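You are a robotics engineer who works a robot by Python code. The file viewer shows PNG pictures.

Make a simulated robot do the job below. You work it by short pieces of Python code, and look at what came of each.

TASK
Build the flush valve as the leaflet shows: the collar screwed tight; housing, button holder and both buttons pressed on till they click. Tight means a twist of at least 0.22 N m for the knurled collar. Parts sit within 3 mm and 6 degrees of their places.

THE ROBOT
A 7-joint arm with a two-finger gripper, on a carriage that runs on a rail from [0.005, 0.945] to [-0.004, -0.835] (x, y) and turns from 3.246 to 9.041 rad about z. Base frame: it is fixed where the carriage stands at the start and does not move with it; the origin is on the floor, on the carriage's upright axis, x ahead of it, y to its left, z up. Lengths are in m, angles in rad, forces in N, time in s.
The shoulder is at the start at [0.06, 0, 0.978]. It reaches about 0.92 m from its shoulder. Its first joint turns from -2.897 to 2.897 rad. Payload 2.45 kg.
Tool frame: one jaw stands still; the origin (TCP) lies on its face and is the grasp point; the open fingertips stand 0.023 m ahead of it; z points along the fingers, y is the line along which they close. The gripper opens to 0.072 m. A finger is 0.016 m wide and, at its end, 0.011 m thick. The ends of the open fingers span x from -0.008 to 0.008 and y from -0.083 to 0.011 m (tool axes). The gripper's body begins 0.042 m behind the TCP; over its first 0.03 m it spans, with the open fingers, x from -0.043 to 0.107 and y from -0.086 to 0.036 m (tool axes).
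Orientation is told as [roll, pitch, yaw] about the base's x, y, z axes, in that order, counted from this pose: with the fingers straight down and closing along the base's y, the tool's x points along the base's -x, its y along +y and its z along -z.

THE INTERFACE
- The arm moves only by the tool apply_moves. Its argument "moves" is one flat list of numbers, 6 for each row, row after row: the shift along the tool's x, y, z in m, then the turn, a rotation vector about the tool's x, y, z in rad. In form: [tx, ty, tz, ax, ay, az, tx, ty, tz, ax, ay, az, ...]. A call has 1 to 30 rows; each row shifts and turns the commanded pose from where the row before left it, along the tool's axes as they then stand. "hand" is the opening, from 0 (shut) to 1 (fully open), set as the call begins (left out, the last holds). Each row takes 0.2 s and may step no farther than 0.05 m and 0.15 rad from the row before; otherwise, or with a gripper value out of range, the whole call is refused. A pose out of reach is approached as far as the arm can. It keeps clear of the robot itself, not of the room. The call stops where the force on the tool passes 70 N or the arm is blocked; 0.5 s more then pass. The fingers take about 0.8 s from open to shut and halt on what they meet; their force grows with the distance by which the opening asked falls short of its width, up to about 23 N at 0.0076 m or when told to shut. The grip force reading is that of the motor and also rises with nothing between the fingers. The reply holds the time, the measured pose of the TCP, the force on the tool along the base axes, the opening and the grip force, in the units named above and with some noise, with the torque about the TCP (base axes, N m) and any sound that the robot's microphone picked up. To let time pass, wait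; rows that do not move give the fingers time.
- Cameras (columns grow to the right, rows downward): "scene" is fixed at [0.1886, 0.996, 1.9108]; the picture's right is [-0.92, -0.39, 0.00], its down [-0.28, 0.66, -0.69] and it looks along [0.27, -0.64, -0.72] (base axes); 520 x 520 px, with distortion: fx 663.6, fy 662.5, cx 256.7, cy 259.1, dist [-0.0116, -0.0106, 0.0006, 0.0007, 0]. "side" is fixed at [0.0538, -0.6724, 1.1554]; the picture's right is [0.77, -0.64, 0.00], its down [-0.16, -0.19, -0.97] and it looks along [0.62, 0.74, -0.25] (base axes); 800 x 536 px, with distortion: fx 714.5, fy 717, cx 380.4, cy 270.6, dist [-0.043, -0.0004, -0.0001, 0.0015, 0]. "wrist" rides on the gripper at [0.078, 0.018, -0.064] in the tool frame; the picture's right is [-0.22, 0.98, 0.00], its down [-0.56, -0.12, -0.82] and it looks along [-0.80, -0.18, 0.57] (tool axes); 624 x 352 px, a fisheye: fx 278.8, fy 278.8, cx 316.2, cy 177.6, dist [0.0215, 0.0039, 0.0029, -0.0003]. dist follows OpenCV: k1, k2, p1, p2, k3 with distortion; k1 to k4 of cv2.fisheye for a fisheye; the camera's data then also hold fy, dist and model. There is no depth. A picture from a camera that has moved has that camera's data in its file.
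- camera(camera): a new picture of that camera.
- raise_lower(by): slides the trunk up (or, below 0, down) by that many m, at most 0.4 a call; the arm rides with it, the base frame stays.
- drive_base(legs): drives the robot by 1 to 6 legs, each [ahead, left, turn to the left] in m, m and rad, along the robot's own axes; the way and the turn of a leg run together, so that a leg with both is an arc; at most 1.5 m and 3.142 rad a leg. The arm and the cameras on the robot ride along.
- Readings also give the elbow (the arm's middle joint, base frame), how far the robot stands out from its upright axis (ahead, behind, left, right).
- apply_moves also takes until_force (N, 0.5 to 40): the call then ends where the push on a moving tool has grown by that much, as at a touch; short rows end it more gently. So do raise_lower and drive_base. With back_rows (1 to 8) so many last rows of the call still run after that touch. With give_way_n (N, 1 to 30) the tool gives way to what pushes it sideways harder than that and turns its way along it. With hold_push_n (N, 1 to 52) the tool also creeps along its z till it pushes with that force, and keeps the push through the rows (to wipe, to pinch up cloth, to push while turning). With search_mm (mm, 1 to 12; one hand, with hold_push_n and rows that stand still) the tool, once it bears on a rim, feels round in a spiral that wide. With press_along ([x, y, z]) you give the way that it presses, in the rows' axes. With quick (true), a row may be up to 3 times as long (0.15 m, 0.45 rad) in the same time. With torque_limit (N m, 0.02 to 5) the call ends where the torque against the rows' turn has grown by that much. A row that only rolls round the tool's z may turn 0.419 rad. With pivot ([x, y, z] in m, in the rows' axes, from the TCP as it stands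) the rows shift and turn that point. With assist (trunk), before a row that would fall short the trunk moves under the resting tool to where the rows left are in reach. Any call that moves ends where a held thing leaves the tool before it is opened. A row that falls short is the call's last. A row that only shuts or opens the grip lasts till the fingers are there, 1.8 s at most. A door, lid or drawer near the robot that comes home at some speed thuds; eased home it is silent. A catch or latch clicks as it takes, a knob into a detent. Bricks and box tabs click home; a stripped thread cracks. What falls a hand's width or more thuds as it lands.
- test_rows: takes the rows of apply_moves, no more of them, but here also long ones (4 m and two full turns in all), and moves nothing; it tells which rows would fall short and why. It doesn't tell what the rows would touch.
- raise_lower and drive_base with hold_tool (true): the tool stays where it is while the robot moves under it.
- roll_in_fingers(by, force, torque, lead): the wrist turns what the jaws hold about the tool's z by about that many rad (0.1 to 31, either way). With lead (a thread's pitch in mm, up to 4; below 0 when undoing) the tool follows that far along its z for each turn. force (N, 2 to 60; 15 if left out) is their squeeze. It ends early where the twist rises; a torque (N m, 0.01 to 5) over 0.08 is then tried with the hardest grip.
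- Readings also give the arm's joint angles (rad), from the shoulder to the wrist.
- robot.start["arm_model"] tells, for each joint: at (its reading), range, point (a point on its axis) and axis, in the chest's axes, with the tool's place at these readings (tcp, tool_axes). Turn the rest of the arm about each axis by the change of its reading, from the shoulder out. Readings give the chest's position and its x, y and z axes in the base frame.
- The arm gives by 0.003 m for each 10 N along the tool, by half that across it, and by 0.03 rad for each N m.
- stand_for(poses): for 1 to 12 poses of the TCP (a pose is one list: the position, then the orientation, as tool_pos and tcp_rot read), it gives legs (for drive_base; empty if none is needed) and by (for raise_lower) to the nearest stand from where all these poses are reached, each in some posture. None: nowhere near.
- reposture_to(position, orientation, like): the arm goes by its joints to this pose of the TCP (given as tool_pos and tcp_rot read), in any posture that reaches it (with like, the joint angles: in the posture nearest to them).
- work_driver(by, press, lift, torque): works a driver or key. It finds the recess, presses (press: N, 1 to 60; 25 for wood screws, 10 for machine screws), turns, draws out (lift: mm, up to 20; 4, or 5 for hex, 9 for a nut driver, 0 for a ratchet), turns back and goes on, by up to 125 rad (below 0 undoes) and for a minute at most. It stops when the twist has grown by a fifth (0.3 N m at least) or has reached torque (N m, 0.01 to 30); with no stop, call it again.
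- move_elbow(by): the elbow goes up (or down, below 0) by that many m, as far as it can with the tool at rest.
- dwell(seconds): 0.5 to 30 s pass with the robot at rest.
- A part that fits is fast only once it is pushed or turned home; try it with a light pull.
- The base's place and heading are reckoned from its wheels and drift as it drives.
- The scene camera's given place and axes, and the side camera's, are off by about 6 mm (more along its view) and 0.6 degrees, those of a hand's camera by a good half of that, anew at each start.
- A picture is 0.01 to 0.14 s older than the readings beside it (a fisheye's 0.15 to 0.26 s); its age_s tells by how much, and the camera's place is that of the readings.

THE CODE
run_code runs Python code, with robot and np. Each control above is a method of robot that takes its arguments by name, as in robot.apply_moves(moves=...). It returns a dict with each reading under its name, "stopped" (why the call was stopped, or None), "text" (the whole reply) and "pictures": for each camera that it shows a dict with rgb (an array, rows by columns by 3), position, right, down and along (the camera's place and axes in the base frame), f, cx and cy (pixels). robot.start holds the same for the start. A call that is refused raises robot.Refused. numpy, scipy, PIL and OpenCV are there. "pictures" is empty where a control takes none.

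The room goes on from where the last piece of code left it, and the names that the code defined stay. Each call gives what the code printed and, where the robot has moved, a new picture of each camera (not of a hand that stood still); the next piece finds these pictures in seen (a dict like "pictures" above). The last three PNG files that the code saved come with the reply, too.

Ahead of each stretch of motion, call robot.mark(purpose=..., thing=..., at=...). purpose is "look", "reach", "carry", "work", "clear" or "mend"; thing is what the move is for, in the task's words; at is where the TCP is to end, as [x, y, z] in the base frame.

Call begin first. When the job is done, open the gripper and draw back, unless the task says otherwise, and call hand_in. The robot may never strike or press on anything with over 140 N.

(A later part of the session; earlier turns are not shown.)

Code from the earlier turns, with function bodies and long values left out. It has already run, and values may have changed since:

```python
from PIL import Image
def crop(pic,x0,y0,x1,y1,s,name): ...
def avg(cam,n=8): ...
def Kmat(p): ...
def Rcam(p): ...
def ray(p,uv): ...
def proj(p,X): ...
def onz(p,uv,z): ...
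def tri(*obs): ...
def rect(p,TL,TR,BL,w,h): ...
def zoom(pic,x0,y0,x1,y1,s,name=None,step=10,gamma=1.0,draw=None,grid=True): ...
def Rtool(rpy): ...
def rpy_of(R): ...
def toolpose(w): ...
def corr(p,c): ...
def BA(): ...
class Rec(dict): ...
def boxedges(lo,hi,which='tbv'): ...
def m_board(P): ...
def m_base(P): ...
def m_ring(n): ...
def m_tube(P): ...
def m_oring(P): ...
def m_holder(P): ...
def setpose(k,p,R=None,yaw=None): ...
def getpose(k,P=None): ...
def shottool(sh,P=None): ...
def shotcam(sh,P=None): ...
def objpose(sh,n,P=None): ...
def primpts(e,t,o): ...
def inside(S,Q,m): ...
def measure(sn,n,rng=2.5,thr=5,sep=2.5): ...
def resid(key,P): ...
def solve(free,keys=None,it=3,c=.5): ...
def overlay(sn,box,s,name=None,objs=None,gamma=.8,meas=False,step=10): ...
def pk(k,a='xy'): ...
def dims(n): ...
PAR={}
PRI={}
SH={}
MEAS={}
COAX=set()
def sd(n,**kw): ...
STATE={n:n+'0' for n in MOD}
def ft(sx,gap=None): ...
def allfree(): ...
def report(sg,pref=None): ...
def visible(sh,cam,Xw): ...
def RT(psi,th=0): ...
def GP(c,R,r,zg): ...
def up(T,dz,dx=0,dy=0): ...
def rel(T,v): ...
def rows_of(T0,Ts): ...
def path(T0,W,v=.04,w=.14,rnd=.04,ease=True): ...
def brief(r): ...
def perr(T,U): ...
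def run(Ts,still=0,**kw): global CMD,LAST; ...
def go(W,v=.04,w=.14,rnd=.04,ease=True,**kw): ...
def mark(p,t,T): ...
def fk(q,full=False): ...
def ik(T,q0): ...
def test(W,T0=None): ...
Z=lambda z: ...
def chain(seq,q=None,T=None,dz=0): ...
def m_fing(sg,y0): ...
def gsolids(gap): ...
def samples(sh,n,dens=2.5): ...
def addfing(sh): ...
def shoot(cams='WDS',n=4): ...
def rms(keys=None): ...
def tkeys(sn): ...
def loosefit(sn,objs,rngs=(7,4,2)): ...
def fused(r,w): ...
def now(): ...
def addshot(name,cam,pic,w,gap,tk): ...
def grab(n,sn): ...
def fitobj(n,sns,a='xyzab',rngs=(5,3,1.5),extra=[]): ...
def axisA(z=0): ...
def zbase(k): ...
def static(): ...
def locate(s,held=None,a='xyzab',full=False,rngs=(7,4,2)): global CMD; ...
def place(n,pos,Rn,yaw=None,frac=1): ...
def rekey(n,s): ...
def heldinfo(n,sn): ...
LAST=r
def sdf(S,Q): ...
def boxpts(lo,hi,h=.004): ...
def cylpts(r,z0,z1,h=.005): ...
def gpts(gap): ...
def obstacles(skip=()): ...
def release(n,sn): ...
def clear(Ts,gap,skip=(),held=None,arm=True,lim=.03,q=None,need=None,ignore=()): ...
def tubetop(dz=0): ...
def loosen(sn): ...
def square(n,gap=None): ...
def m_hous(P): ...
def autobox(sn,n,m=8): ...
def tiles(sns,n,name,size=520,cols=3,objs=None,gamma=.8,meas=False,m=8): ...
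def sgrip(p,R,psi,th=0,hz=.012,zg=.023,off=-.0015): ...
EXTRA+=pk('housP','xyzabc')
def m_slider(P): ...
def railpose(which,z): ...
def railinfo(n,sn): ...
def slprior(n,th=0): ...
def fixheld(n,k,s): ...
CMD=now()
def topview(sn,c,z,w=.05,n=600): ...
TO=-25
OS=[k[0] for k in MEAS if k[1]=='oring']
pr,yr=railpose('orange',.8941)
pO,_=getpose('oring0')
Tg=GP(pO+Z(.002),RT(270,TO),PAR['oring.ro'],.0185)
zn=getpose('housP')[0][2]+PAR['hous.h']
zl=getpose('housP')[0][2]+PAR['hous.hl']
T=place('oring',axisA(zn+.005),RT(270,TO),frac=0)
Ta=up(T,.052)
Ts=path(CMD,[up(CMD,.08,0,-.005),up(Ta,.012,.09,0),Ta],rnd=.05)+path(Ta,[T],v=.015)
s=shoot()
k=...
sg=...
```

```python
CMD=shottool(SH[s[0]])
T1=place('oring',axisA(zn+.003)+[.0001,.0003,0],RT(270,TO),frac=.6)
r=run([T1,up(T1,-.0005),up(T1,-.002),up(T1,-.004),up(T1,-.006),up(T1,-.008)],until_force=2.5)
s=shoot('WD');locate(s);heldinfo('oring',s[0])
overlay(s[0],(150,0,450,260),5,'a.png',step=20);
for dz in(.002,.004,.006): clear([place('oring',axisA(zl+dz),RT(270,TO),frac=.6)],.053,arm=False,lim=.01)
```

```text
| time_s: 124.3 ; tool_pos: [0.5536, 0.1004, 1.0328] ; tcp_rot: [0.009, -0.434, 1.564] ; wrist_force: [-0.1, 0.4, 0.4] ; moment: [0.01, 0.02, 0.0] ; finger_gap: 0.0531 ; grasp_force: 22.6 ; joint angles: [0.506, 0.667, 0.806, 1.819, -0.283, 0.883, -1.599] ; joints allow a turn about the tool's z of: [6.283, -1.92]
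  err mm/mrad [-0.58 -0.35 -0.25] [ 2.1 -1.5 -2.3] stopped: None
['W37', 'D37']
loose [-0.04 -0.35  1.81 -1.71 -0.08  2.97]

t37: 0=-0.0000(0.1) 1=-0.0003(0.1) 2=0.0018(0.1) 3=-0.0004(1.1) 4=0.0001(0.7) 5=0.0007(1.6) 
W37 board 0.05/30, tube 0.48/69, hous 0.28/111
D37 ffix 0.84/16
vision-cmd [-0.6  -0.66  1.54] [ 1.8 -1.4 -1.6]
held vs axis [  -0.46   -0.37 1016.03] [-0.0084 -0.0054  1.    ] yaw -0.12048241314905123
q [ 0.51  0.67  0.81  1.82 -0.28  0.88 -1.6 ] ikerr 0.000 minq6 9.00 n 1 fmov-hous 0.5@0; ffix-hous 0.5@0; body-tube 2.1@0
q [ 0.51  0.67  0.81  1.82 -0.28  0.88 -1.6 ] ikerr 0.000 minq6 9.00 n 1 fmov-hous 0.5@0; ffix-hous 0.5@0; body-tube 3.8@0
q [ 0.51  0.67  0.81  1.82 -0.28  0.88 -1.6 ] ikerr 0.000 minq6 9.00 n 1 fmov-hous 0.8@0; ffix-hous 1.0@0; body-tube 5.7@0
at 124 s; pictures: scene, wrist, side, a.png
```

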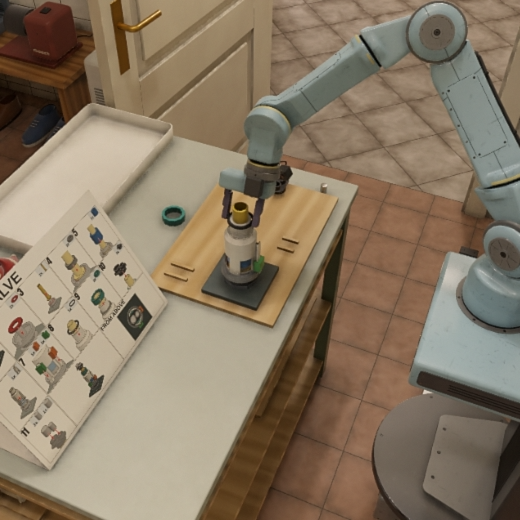

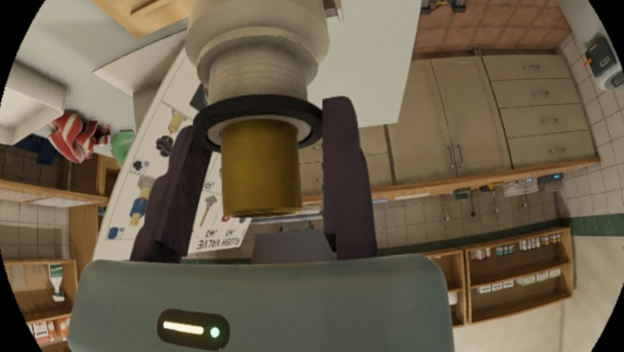

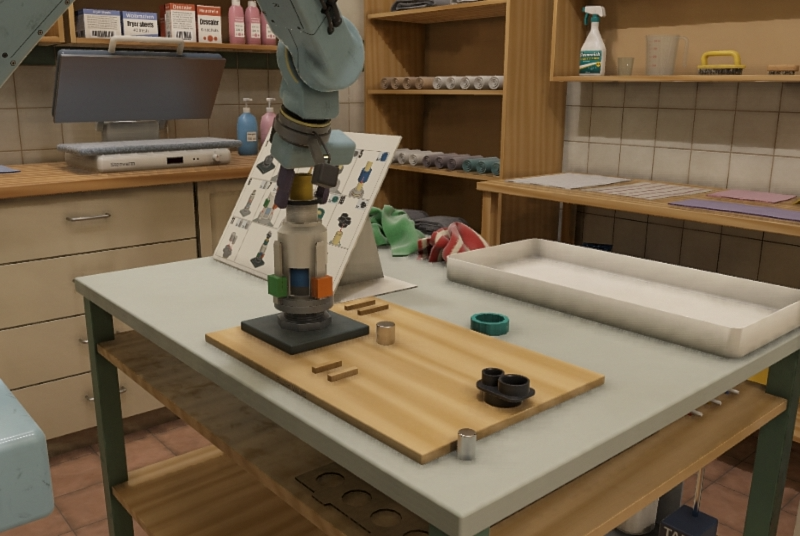

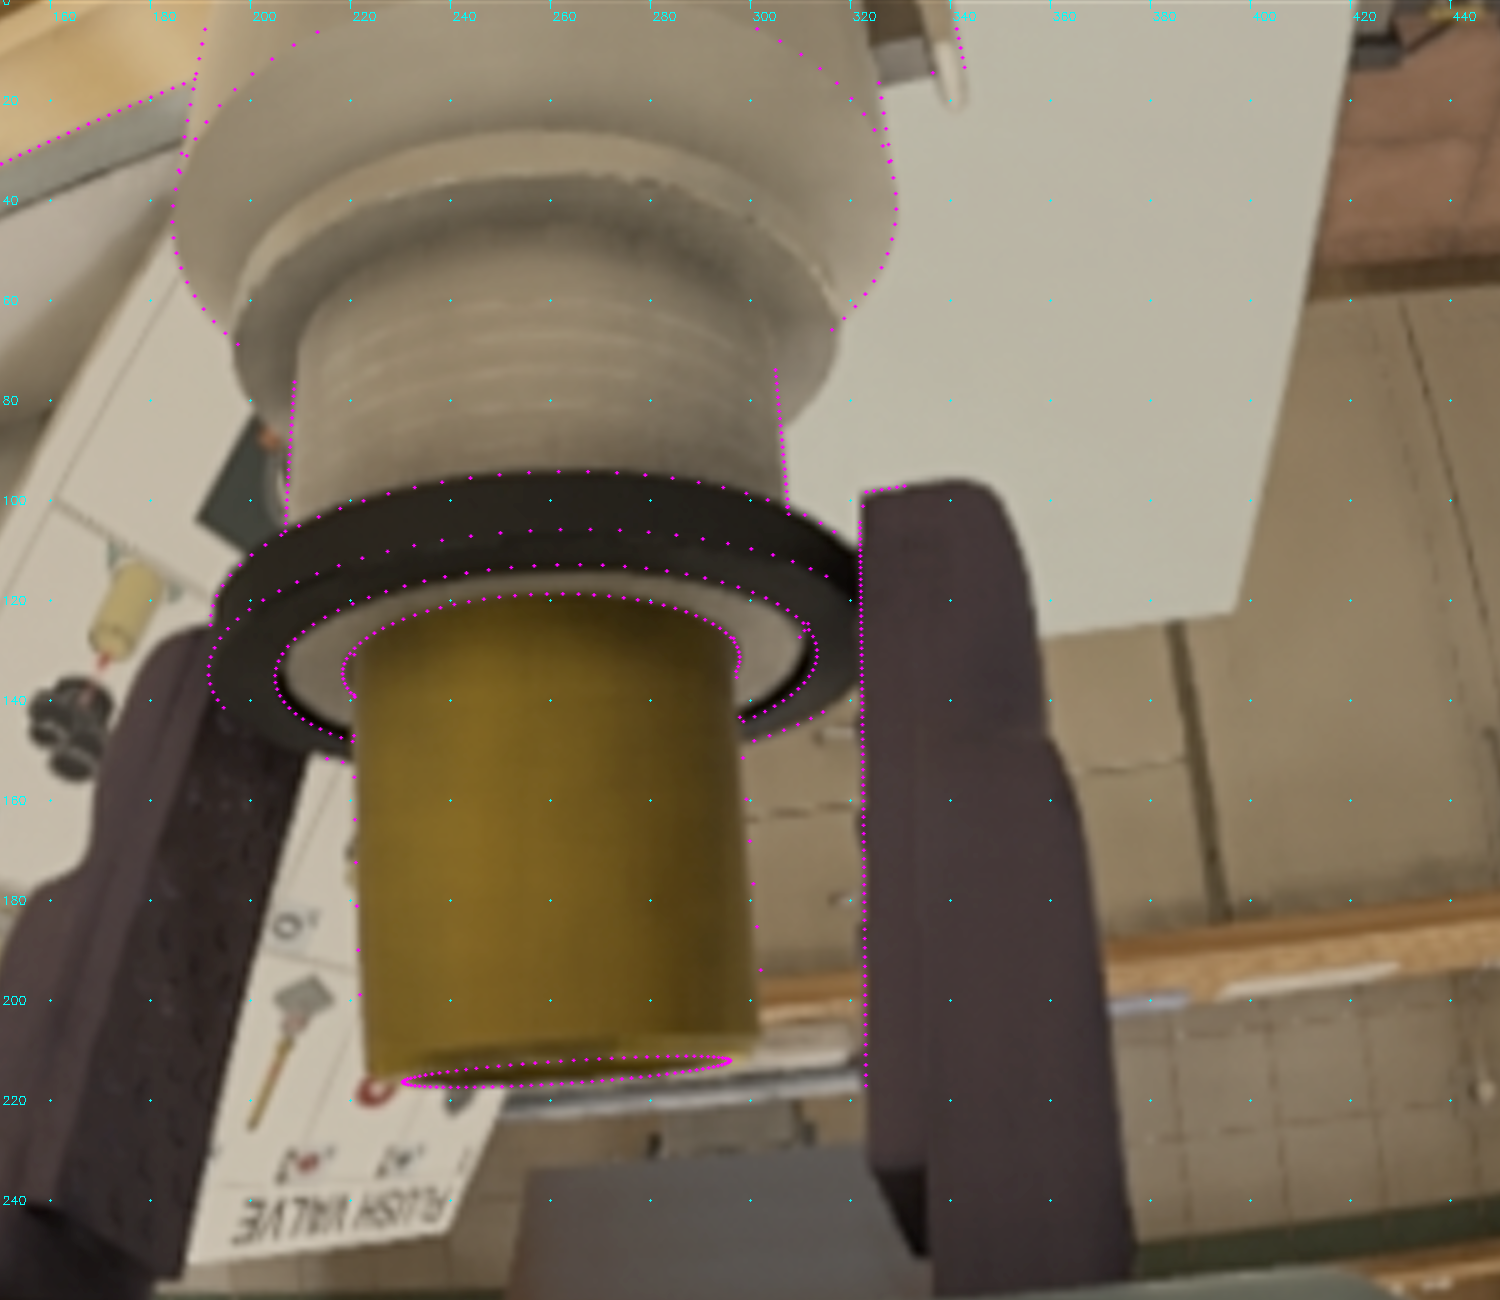

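```python
loosen(s[0]);CMD=up(CMD,-.0015)
T2=place('oring',axisA(zl+.005)+[-.0002,-.0002,0],CMD[1],frac=0)
r=go([T2],v=.005,ease=False,until_force=4)
assert not r['stopped']
mark('clear','black O-ring',rel(CMD,(0,.003,0)))
r=run([CMD,rel(CMD,(0,.001,0)),up(rel(CMD,(0,.004,0)),.002)],hand=.068/.072)
setpose('oringP',(0,0,zl-PAR['board0:z']));COAX.add('oringP');STATE['oring']='oringP'
s=shoot('WD');locate(s);loosen(s[0])
overlay(s[0],(150,0,450,260),4,'a.png',step=20);
pc,_=getpose('collar0');print(pc,[PAR['collar.'+k] for k in('ro','ri','h')])
Image.fromarray(np.hstack([topview(sn,pc,pc[2]+PAR['collar.h'],w=.04,n=750) for sn in('W11','W12')])).save('b.png')
```

```text
| time_s: 125.5 ; tool_pos: [0.5554, 0.1013, 1.015] ; tcp_rot: [0.01, -0.433, 1.567] ; wrist_force: [0.1, -0.2, 0.5] ; moment: [-0.01, 0.02, -0.01] ; finger_gap: 0.0531 ; grasp_force: 23.1 ; joint angles: [0.494, 0.696, 0.791, 1.829, -0.286, 0.838, -1.587] ; joints allow a turn about the tool's z of: [6.283, -1.92]
  err mm/mrad [1.56 0.89 0.54] [ 0.2 -0.2  0.9] stopped: None
| time_s: 126.7 ; tool_pos: [0.5499, 0.0985, 1.0166] ; tcp_rot: [0.011, -0.433, 1.565] ; wrist_force: [0.5, -0.6, 0.0] ; moment: [0.01, 0.04, -0.01] ; finger_gap: 0.068 ; grasp_force: 0.1 ; joint angles: [0.504, 0.688, 0.796, 1.847, -0.281, 0.833, -1.588] ; joints allow a turn about the tool's z of: [6.283, -1.92]
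  err mm/mrad [ 0.27 -1.6  -0.27] [0.3 1.1 0.2] stopped: None
['W38', 'D38']
loose [ 1.16  0.17 -0.11 -1.63 -0.34  2.19]

t38: 0=0.0011(0.1) 1=0.0002(0.1) 2=-0.0002(0.1) 3=-0.0005(1.0) 4=-0.0004(0.6) 5=0.0004(1.6) 
W38 board 0.08/35, tube 0.38/16, hous 0.29/157, oring 0.86/117
D38 ffix 0.28/16
vision-cmd [ 1.41 -1.42 -0.42] [-0.1  0.7  0.6]
[ 0.8147 -0.0264  0.8204] [np.float64(0.02760905846509875), np.float64(0.021303848344116746), np.float64(0.01693136896338514)]
at 127 s; pictures: scene, wrist, side, a.png, b.png
```

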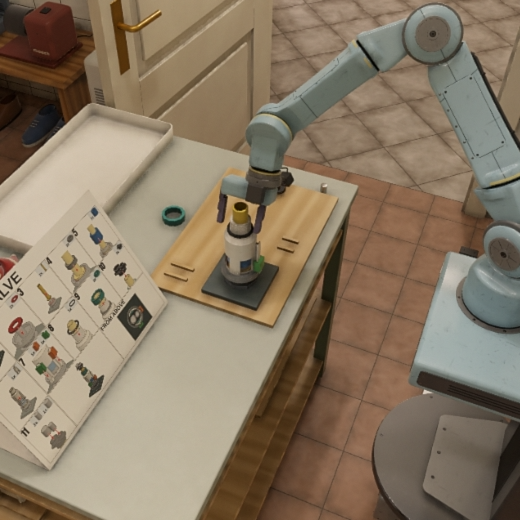

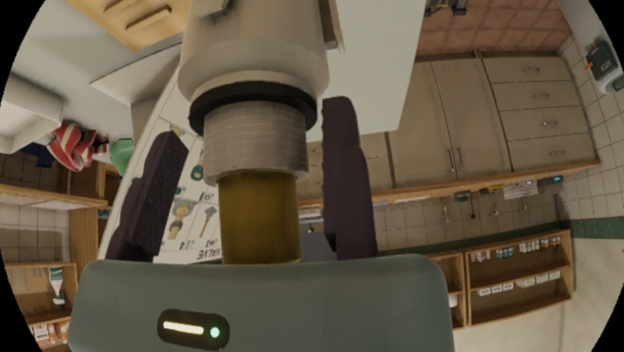

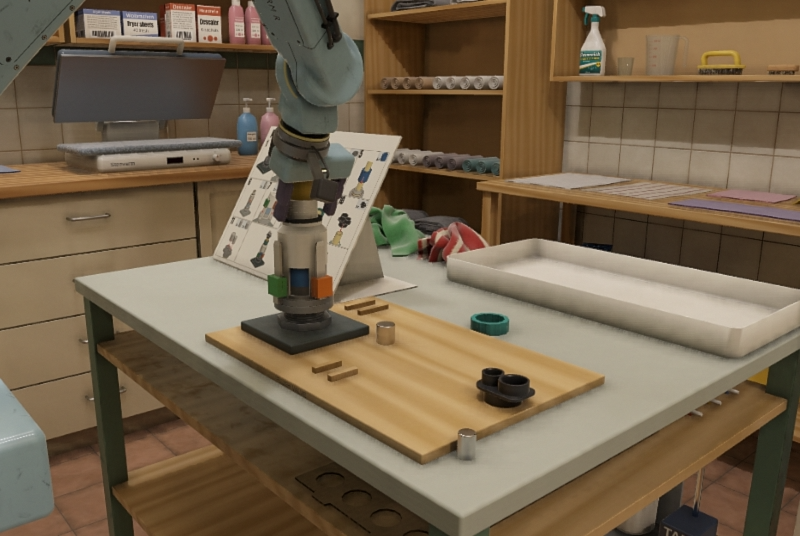

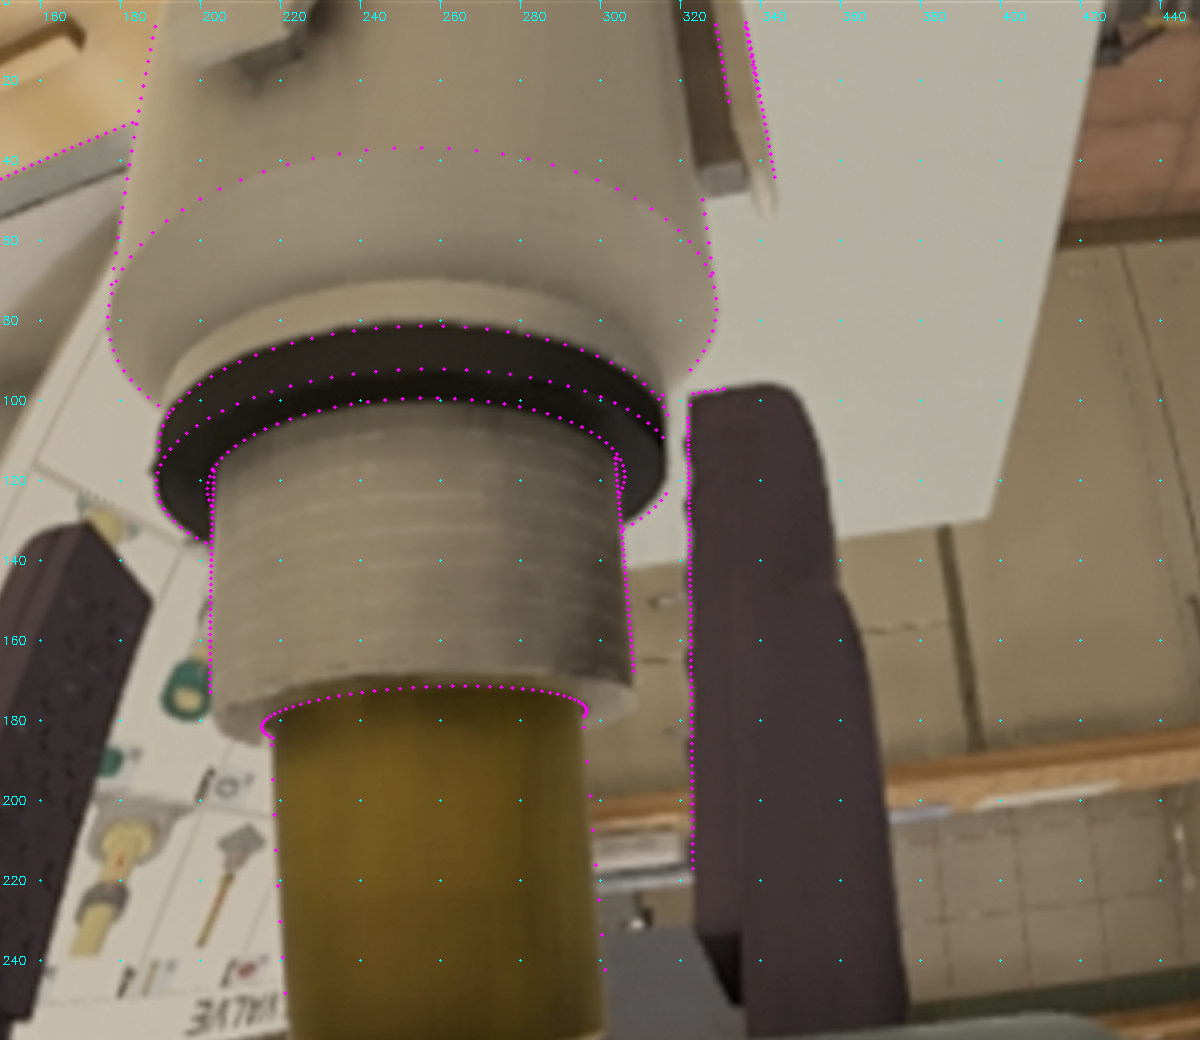

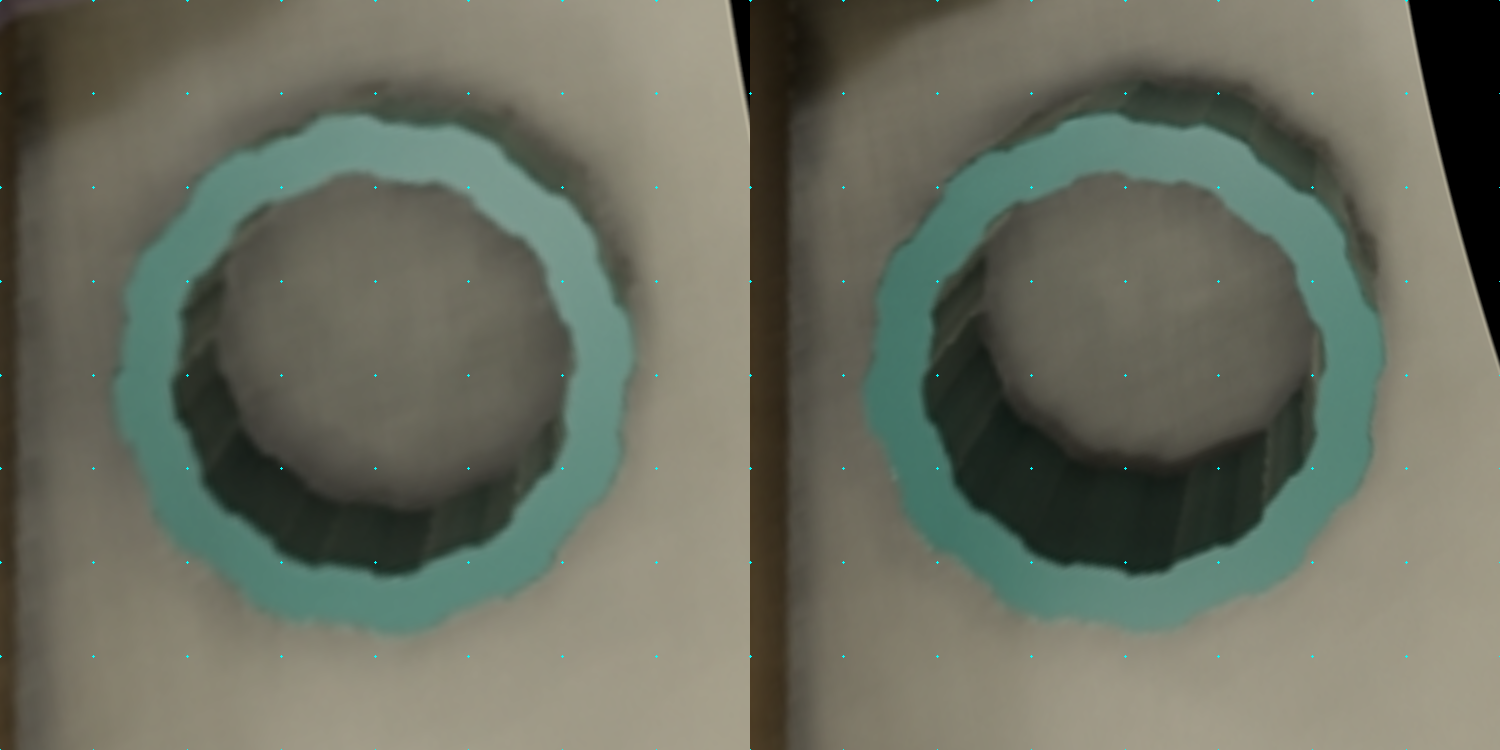

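```python
import inspect
import os
print([f for f in os.listdir('.') if f.endswith('.png')][:60], os.getcwd())
s=shoot('WDS');print(s)
for sn in s: Image.fromarray(SH[sn]['pic']['rgb']).resize((SH[sn]['pic']['rgb'].shape[1]*2,SH[sn]['pic']['rgb'].shape[0]*2),Image.BICUBIC).save('cur_%s.png'%sn[0])
print(LAST['text'])
print(robot.start['text'][:3000])
```

```text
['a.png', 'c.png', 'b.png'] /workdir/runs/start0
['W39', 'D39', 'S39']
['W39', 'D39', 'S39']
time_s: 126.7
tool_pos: [0.5499, 0.0985, 1.0166]
tcp_rot: [0.011, -0.433, 1.565]
wrist_force: [0.5, -0.6, 0.0]
moment: [0.01, 0.04, -0.01]
finger_gap: 0.068
grasp_force: 0.1
joint angles: [0.504, 0.688, 0.796, 1.847, -0.281, 0.833, -1.588]
elbow: [0.3168, -0.1107, 1.3628]
joints allow a turn about the tool's z of: [6.283, -1.92]
trunk travel left (down, up): [-0.551, 0.039]
robot x, y, heading: [-0.0055, -0.0025, -0.002]
stands out: [0.633, 0.228, 1.155, 1.046]
chest position: [-0.0012, -0.0006, 1.0665]
chest axes: [[1.0, 0.0, -0.0002], [0.0, 1.0, 0.0], [0.0002, 0.0, 1.0]]
time_s: 0.0
tool_pos: [0.3319, -0.3089, 1.1138]
tcp_rot: [0.001, 0.001, 0.0]
wrist_force: [0.0, -0.5, -0.5]
moment: [0.03, 0.0, -0.01]
finger_gap: 0.0721
grasp_force: 0.0
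joint angles: [1.025, 0.141, 0.201, 1.792, -0.442, 1.433, -1.227]
elbow: [0.1157, -0.0763, 1.3746]
trunk travel left (down, up): [-0.461, 0.129]
robot x, y, heading: [-0.0055, -0.0025, -0.002]
stands out: [0.392, 0.228, 1.155, 1.046]
chest position: [-0.0007, 0.0003, 0.9774]
chest axes: [[1.0, 0.0, 0.0], [0.0, 1.0, 0.0], [0.0, 0.0, 1.0]]
at 127 s; pictures: cur_W.png, cur_D.png, cur_S.png
```

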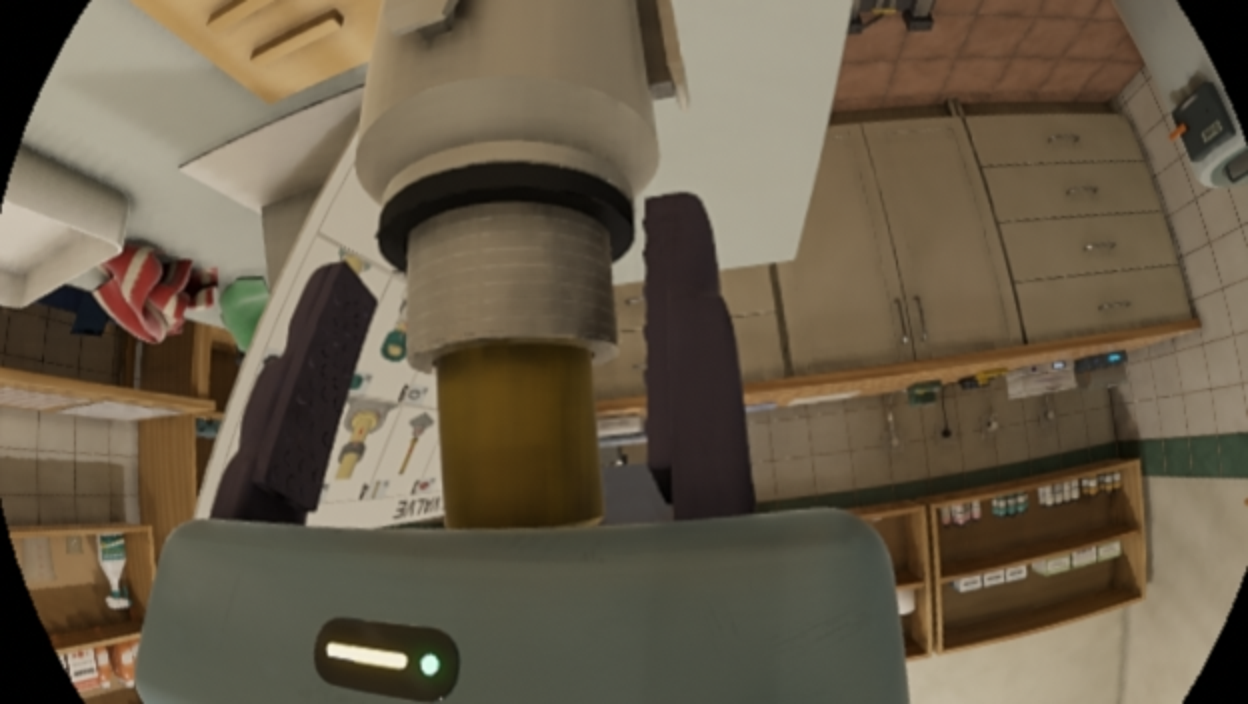

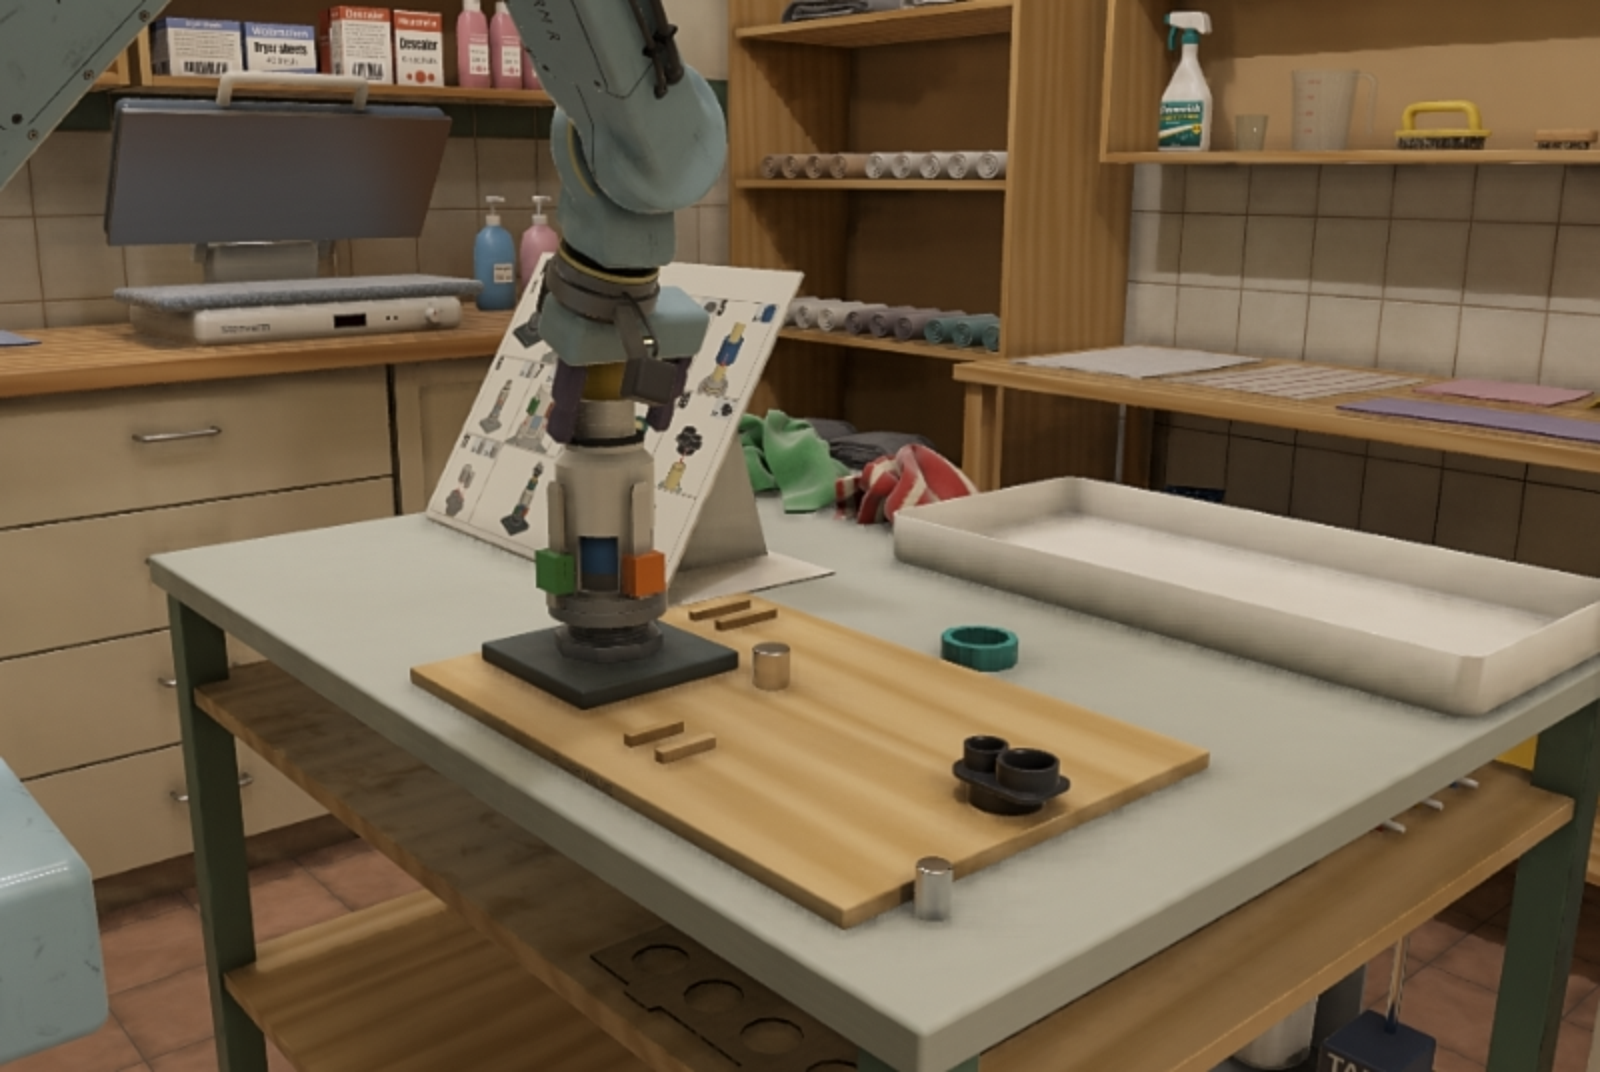

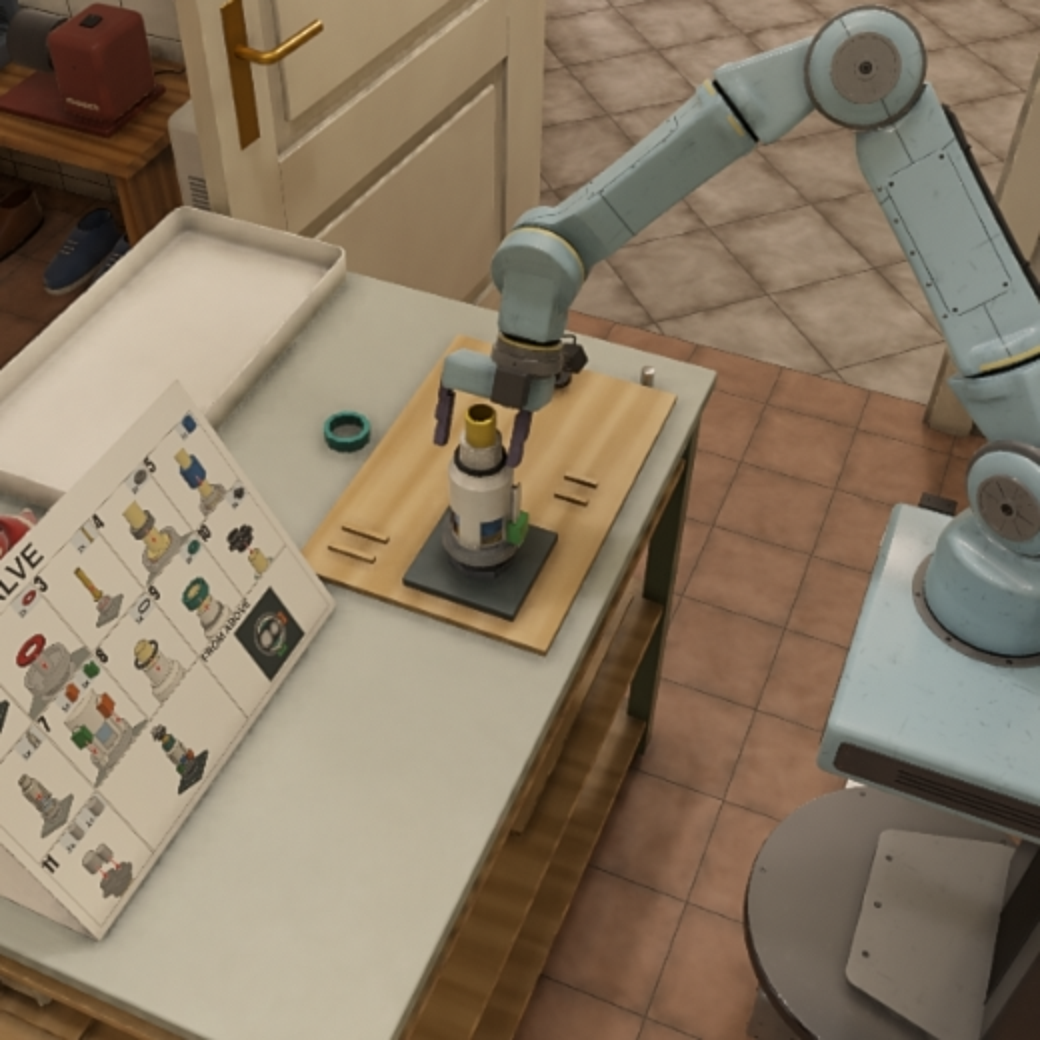

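```python
print(robot.start['arm_model'])
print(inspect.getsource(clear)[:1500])
pc=getpose('collar0')[0];print(pc)
rc=PAR['collar.ro']
Rc=RT(274,0)
Tg=GP(pc,Rc,rc,.027)
print(Tg)
for dz in (0,.02,.03,.05):
    print(dz,test([up(CMD,.08),up(rel(Tg,(0,.005,0)),dz)]))
chain([('up',up(CMD,.08)),('pre',up(rel(Tg,(0,.005,0)),.035)),('g',Tg)],dz=.09)
```

```text
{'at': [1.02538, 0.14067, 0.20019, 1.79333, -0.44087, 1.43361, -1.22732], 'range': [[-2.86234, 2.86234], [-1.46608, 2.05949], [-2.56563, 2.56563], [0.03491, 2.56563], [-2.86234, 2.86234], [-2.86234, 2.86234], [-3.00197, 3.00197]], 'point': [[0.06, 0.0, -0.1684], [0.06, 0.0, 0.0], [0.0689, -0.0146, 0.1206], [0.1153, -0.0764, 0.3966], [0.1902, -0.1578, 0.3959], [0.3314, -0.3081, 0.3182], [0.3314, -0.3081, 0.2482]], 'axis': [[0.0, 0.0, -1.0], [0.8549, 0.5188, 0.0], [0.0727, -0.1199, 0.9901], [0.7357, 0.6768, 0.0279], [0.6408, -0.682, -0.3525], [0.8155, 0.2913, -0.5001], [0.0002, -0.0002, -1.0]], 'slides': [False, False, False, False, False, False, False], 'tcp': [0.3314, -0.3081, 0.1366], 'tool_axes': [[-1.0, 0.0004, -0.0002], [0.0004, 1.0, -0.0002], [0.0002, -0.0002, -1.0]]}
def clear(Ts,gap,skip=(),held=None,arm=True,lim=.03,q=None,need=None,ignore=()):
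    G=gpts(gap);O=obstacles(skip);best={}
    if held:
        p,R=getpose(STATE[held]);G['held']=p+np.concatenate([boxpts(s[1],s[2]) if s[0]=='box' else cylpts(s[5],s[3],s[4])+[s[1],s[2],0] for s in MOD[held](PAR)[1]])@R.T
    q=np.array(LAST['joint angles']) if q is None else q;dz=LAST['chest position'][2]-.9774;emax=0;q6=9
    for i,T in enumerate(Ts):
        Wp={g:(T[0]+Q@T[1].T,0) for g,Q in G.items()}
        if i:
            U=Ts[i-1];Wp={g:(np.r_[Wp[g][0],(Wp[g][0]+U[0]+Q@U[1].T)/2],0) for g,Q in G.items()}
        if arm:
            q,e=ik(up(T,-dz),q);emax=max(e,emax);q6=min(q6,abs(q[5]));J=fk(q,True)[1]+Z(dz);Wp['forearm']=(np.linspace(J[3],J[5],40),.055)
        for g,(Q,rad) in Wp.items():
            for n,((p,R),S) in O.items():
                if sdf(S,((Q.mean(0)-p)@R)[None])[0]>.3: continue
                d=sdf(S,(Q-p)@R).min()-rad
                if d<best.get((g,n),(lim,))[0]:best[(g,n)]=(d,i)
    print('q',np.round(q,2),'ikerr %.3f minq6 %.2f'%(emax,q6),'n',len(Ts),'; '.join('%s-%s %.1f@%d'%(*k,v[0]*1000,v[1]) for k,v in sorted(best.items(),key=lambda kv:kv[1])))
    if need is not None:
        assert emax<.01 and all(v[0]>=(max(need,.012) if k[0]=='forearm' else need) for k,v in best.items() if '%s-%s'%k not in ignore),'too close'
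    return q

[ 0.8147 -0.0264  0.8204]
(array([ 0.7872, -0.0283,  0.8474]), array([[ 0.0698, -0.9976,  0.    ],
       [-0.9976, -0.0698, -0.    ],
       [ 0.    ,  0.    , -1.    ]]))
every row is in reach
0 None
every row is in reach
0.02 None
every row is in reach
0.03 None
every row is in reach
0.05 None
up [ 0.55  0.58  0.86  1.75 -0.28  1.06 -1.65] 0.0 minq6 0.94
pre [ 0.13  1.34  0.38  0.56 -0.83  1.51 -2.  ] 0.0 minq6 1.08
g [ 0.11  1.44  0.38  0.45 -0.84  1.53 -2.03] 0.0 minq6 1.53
at 127 s; pictures: scene, wrist, side
```

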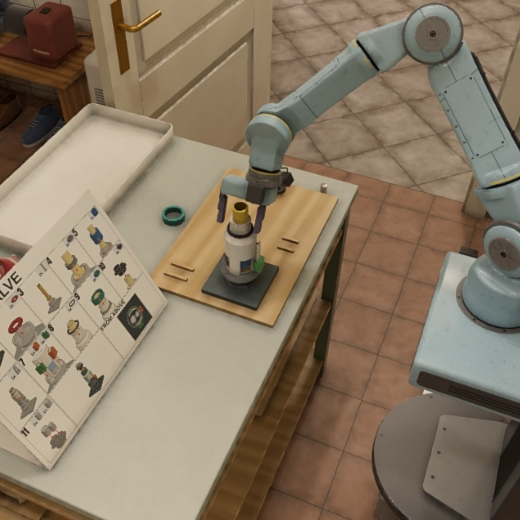

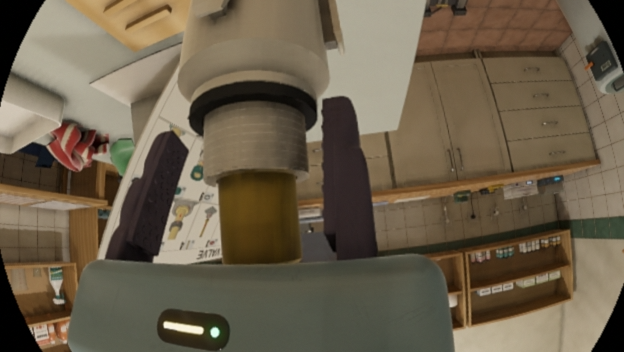

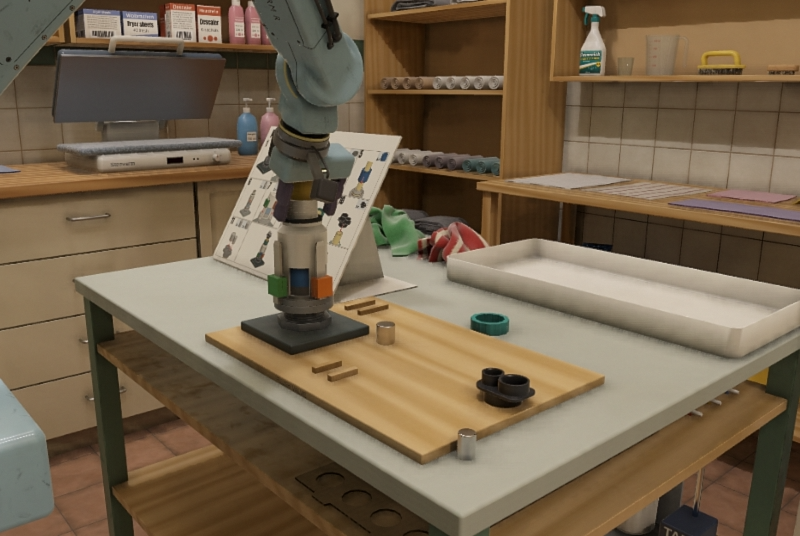

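```python
A=up(CMD,.075)
pre=up(rel(Tg,(0,.005,0)),.03)
mid=(np.array([.68,.02,1.07]),RT(273,-8))
W=[A,mid,up(pre,.035),pre]
Ts=path(CMD,W,.04,.14,.02)
clear(Ts,.070,need=.003,skip=('oring',))
n1=next(i for i,T in enumerate(Ts) if T[0][2]>CMD[0][2]+.06)+1
print(n1,len(Ts))
```

```text
q [ 0.14  1.35  0.43  0.56 -0.88  1.52 -1.99] ikerr 0.000 minq6 0.88 n 14 ffix-hous 8.2@0; ffix-tube 9.8@2; ffix-collar 17.8@13; fmov-collar 19.7@13; fmov-hous 19.7@0; body-tube 20.7@0; ffix-board 22.9@13; fmov-tube 25.3@0
3 14
at 127 s; pictures: none, as the robot has not moved
```

```python
A=up(CMD,.092,0,-.004)
mid=(np.array([.67,.02,1.09]),RT(273,-8))
W=[A,mid,up(pre,.04),pre]
Ts=path(CMD,W,.035,.14,.025)
clear(Ts,.070,need=.003,skip=('oring',))
mark('clear','O-ring',Ts[3])
mark('reach','knurled collar',Tg)
run(Ts,still=2,hand=1)
s=shoot('WDS');locate(s)
fitobj('collar',s,'xy')
print(getpose('collar0')[0])
tiles(s,'collar','a.png',objs=['collar'],m=25)
```

```text
q [ 0.15  1.35  0.44  0.56 -0.9   1.52 -1.99] ikerr 0.000 minq6 0.87 n 16 ffix-hous 8.2@0; ffix-tube 13.5@0; ffix-collar 17.8@15; fmov-collar 19.7@15; body-tube 19.7@0; fmov-hous 19.7@0; ffix-board 22.9@15; fmov-tube 25.3@1
| time_s: 130.6 ; tool_pos: [0.7829, -0.0298, 0.8793] ; tcp_rot: [-0.001, -0.007, 1.638] ; wrist_force: [0.9, 0.6, 0.1] ; mean force: [0.16, 0.2, -0.06] ; moment: [0.04, 0.02, 0.0] ; finger_gap: 0.0721 ; grasp_force: 0.0 ; joint angles: [0.143, 1.353, 0.424, 0.559, -0.871, 1.52, -1.998] ; joints allow a turn about the tool's z of: [5.236, -1.047]
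  err mm/mrad [ 0.3  -0.44  1.79] [ 6.7 -0.8 -1.7] stopped: None
['W40', 'D40', 'S40']
loose [-0.51 -0.88  1.38 -0.31 -3.42 -3.43]

t40: 0=-0.0003(0.1) 1=-0.0006(0.1) 2=0.0008(0.1) 3=0.0005(0.8) 4=-0.0014(0.6) 5=-0.0018(0.6) 
W40 board 0.16/21, base 0.21/201, hous 0.43/39, orange 0.51/32, collar 0.66/237, bigb 0.64/56
D40 ffix 0.14/16, fmov 0.22/25
vision-cmd [-0.03 -1.    2.62] [ 7.2 -2.2 -3.6]
collar0 [ 0.8146 -0.0264  0.8204] axis [0. 0. 1.] x [1. 0. 0.] sd [0.1  0.09]
W40 collar 0.57/222
D40 collar 0.20/32
S40 collar 0.19/18
[ 0.8146 -0.0264  0.8204]
at 131 s; pictures: scene, wrist, side, a.png
```

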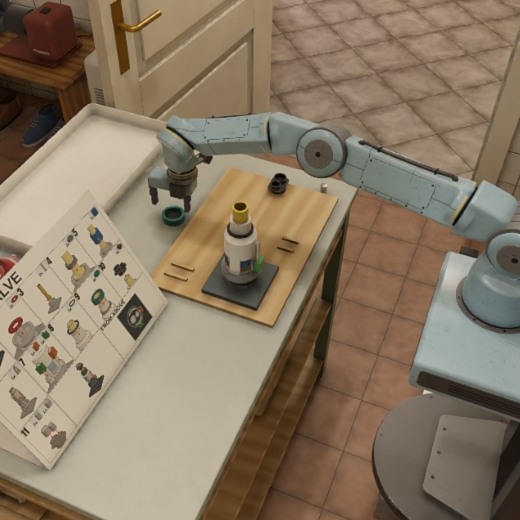

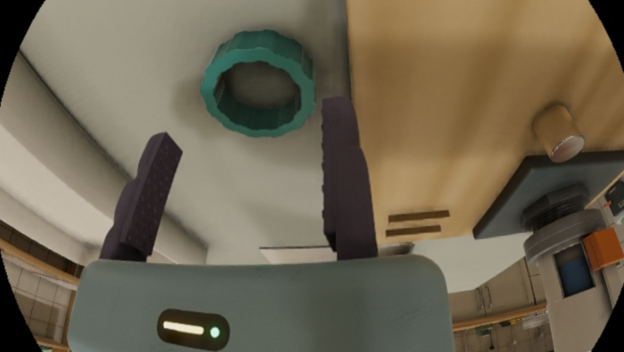

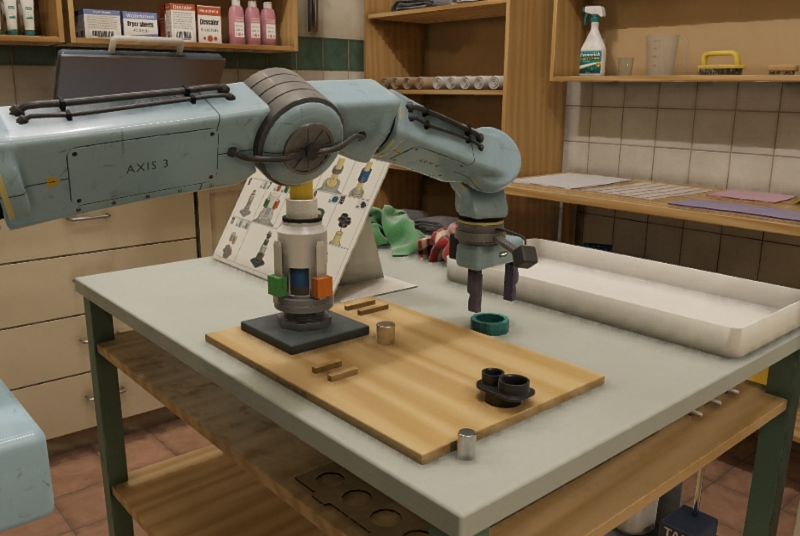

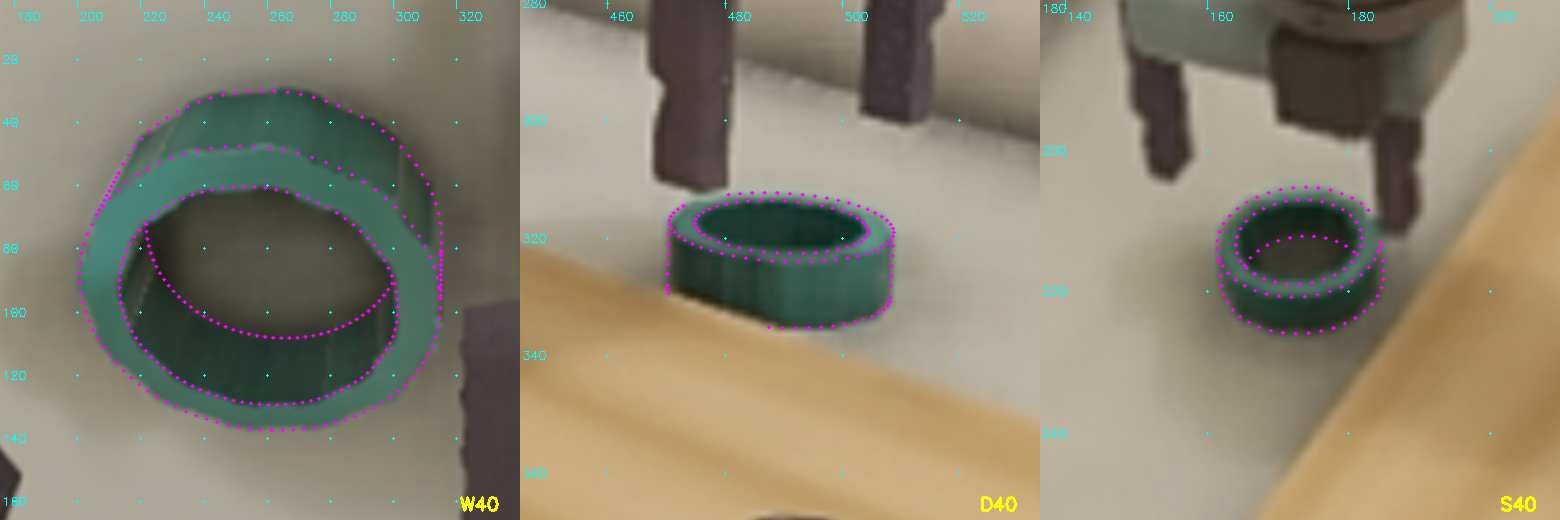

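```python
pc=getpose('collar0')[0]
Tg=GP(pc,Rc,rc,.0265)
W=[rel(Tg,(0,.003,-.008)),rel(Tg,(0,.001,0))]
Ts=path(CMD,W,.018,.14,.004)
clear(Ts,.072)
Image.fromarray(np.hstack([topview('W40',pc,pc[2]+.0169,.04,700),topview('W40',pc+[-.03,0,0],.8315,.04,700)])).save('a.png')
```

```text
q [ 0.12  1.43  0.42  0.48 -0.88  1.52 -2.01] ikerr 0.000 minq6 1.50 n 4 ffix-collar 1.0@3; ffix-table 3.5@3; fmov-table 3.5@3; ffix-board 4.0@2; fmov-collar 13.4@1
at 131 s; pictures: a.png
```

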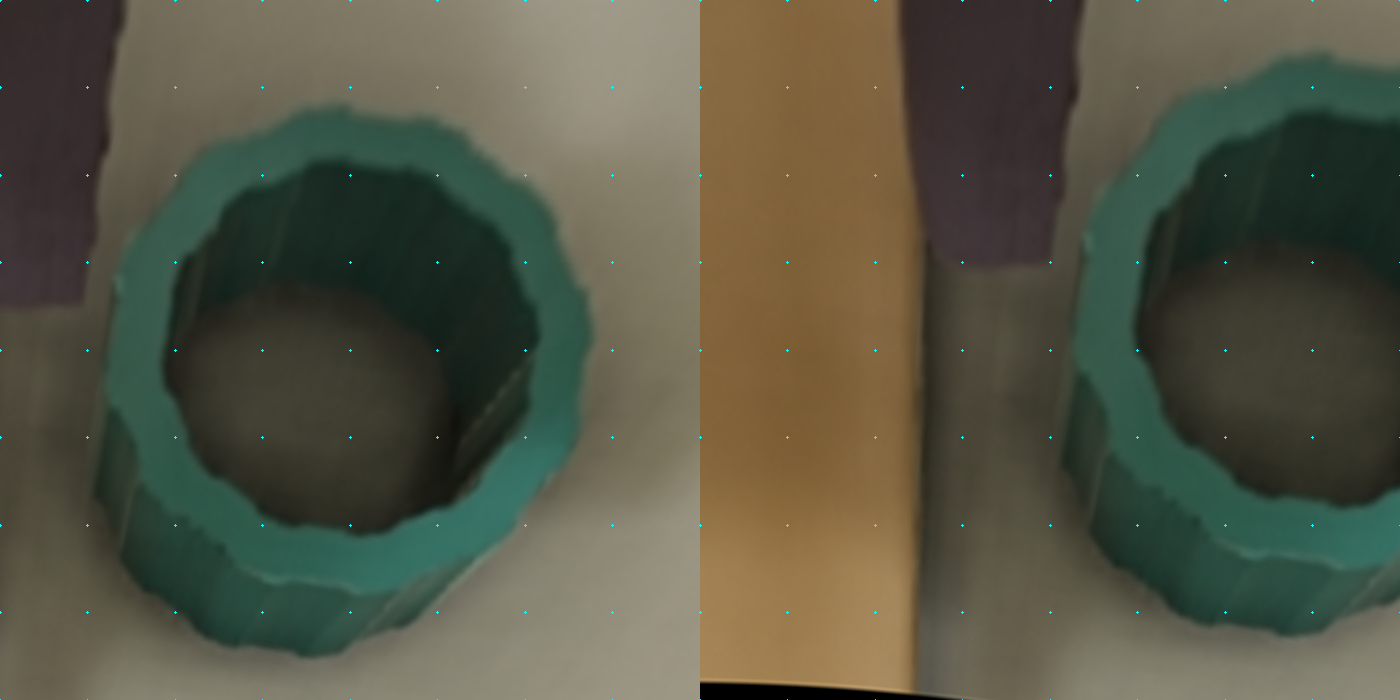

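```python
Tg=GP(pc,Rc,rc,.027)
mark('reach','knurled collar',Tg)
go([rel(Tg,(0,.003,-.008)),rel(Tg,(0,.001,0))],.016,.14,.004)
run([CMD,rel(Tg,(0,-.0003,0))],still=3,hand=0)
s=shoot('WDS');grab('collar',s[0]);rekey('collar',s);locate(s,held='collar')
heldinfo('collar',s[0])
tiles(s,'collar','a.png',objs=['collar'],m=25)
```

```text
| time_s: 131.8 ; tool_pos: [0.7856, -0.0258, 0.8465] ; tcp_rot: [0.004, 0.004, 1.641] ; wrist_force: [0.6, -0.5, -0.4] ; moment: [-0.01, 0.02, 0.01] ; finger_gap: 0.0721 ; grasp_force: 0.0 ; joint angles: [0.119, 1.429, 0.41, 0.478, -0.874, 1.517, -2.005] ; joints allow a turn about the tool's z of: [5.236, -1.047]
  err mm/mrad [-0.53  2.51 -1.1 ] [-5.1  2.6 -0.2] stopped: None
| time_s: 133.3 ; tool_pos: [0.7865, -0.0267, 0.8465] ; tcp_rot: [0.004, 0.004, 1.641] ; wrist_force: [-0.6, 0.1, -0.5] ; mean force: [0.13, 0.18, 0.15] ; moment: [0.01, 0.0, 0.01] ; finger_gap: 0.0531 ; grasp_force: 22.2 ; joint angles: [0.115, 1.438, 0.407, 0.459, -0.874, 1.529, -2.018] ; joints allow a turn about the tool's z of: [5.236, -1.047]
  err mm/mrad [-0.9   1.91 -1.23] [-4.6  3.   0.3] stopped: None
['W41', 'D41', 'S41']
loose [-0.6  -0.37 -0.44 -3.36 -0.19 -4.28]
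collarH41 [ 0.0007 -0.0269  0.0253] axis [ 0.0152  0.0149 -0.9998] x [ 0.0702 -0.9974 -0.0138] sd [0.14 0.15 0.15 4.32 6.77]
W41 collar 0.49/178
D41 collar 0.20/21
S41 collar 0.21/14

t41: 0=-0.0006(0.0) 1=-0.0008(0.2) 2=-0.0004(0.2) 3=-0.0031(1.0) 4=-0.0001(1.1) 5=-0.0048(0.7) 
W41 board 0.26/16, base 0.26/118, hous 0.61/22, bigb 0.88/60, collar 0.49/178
D41 ffix 0.16/12, collar 0.23/21
S41 collar 0.18/14
vision-cmd [-1.46  1.12 -1.62] [-7.7  2.9 -4.5]
held vs axis [ 232.45 -133.31  820.37] [-0.0126 -0.0073  0.9999] yaw -0.2759981956198189
held vs axis [ 232.45 -133.31  820.37] [-0.0126 -0.0073  0.9999] yaw -0.2759981956198189
at 133 s; pictures: scene, wrist, side, a.png
```

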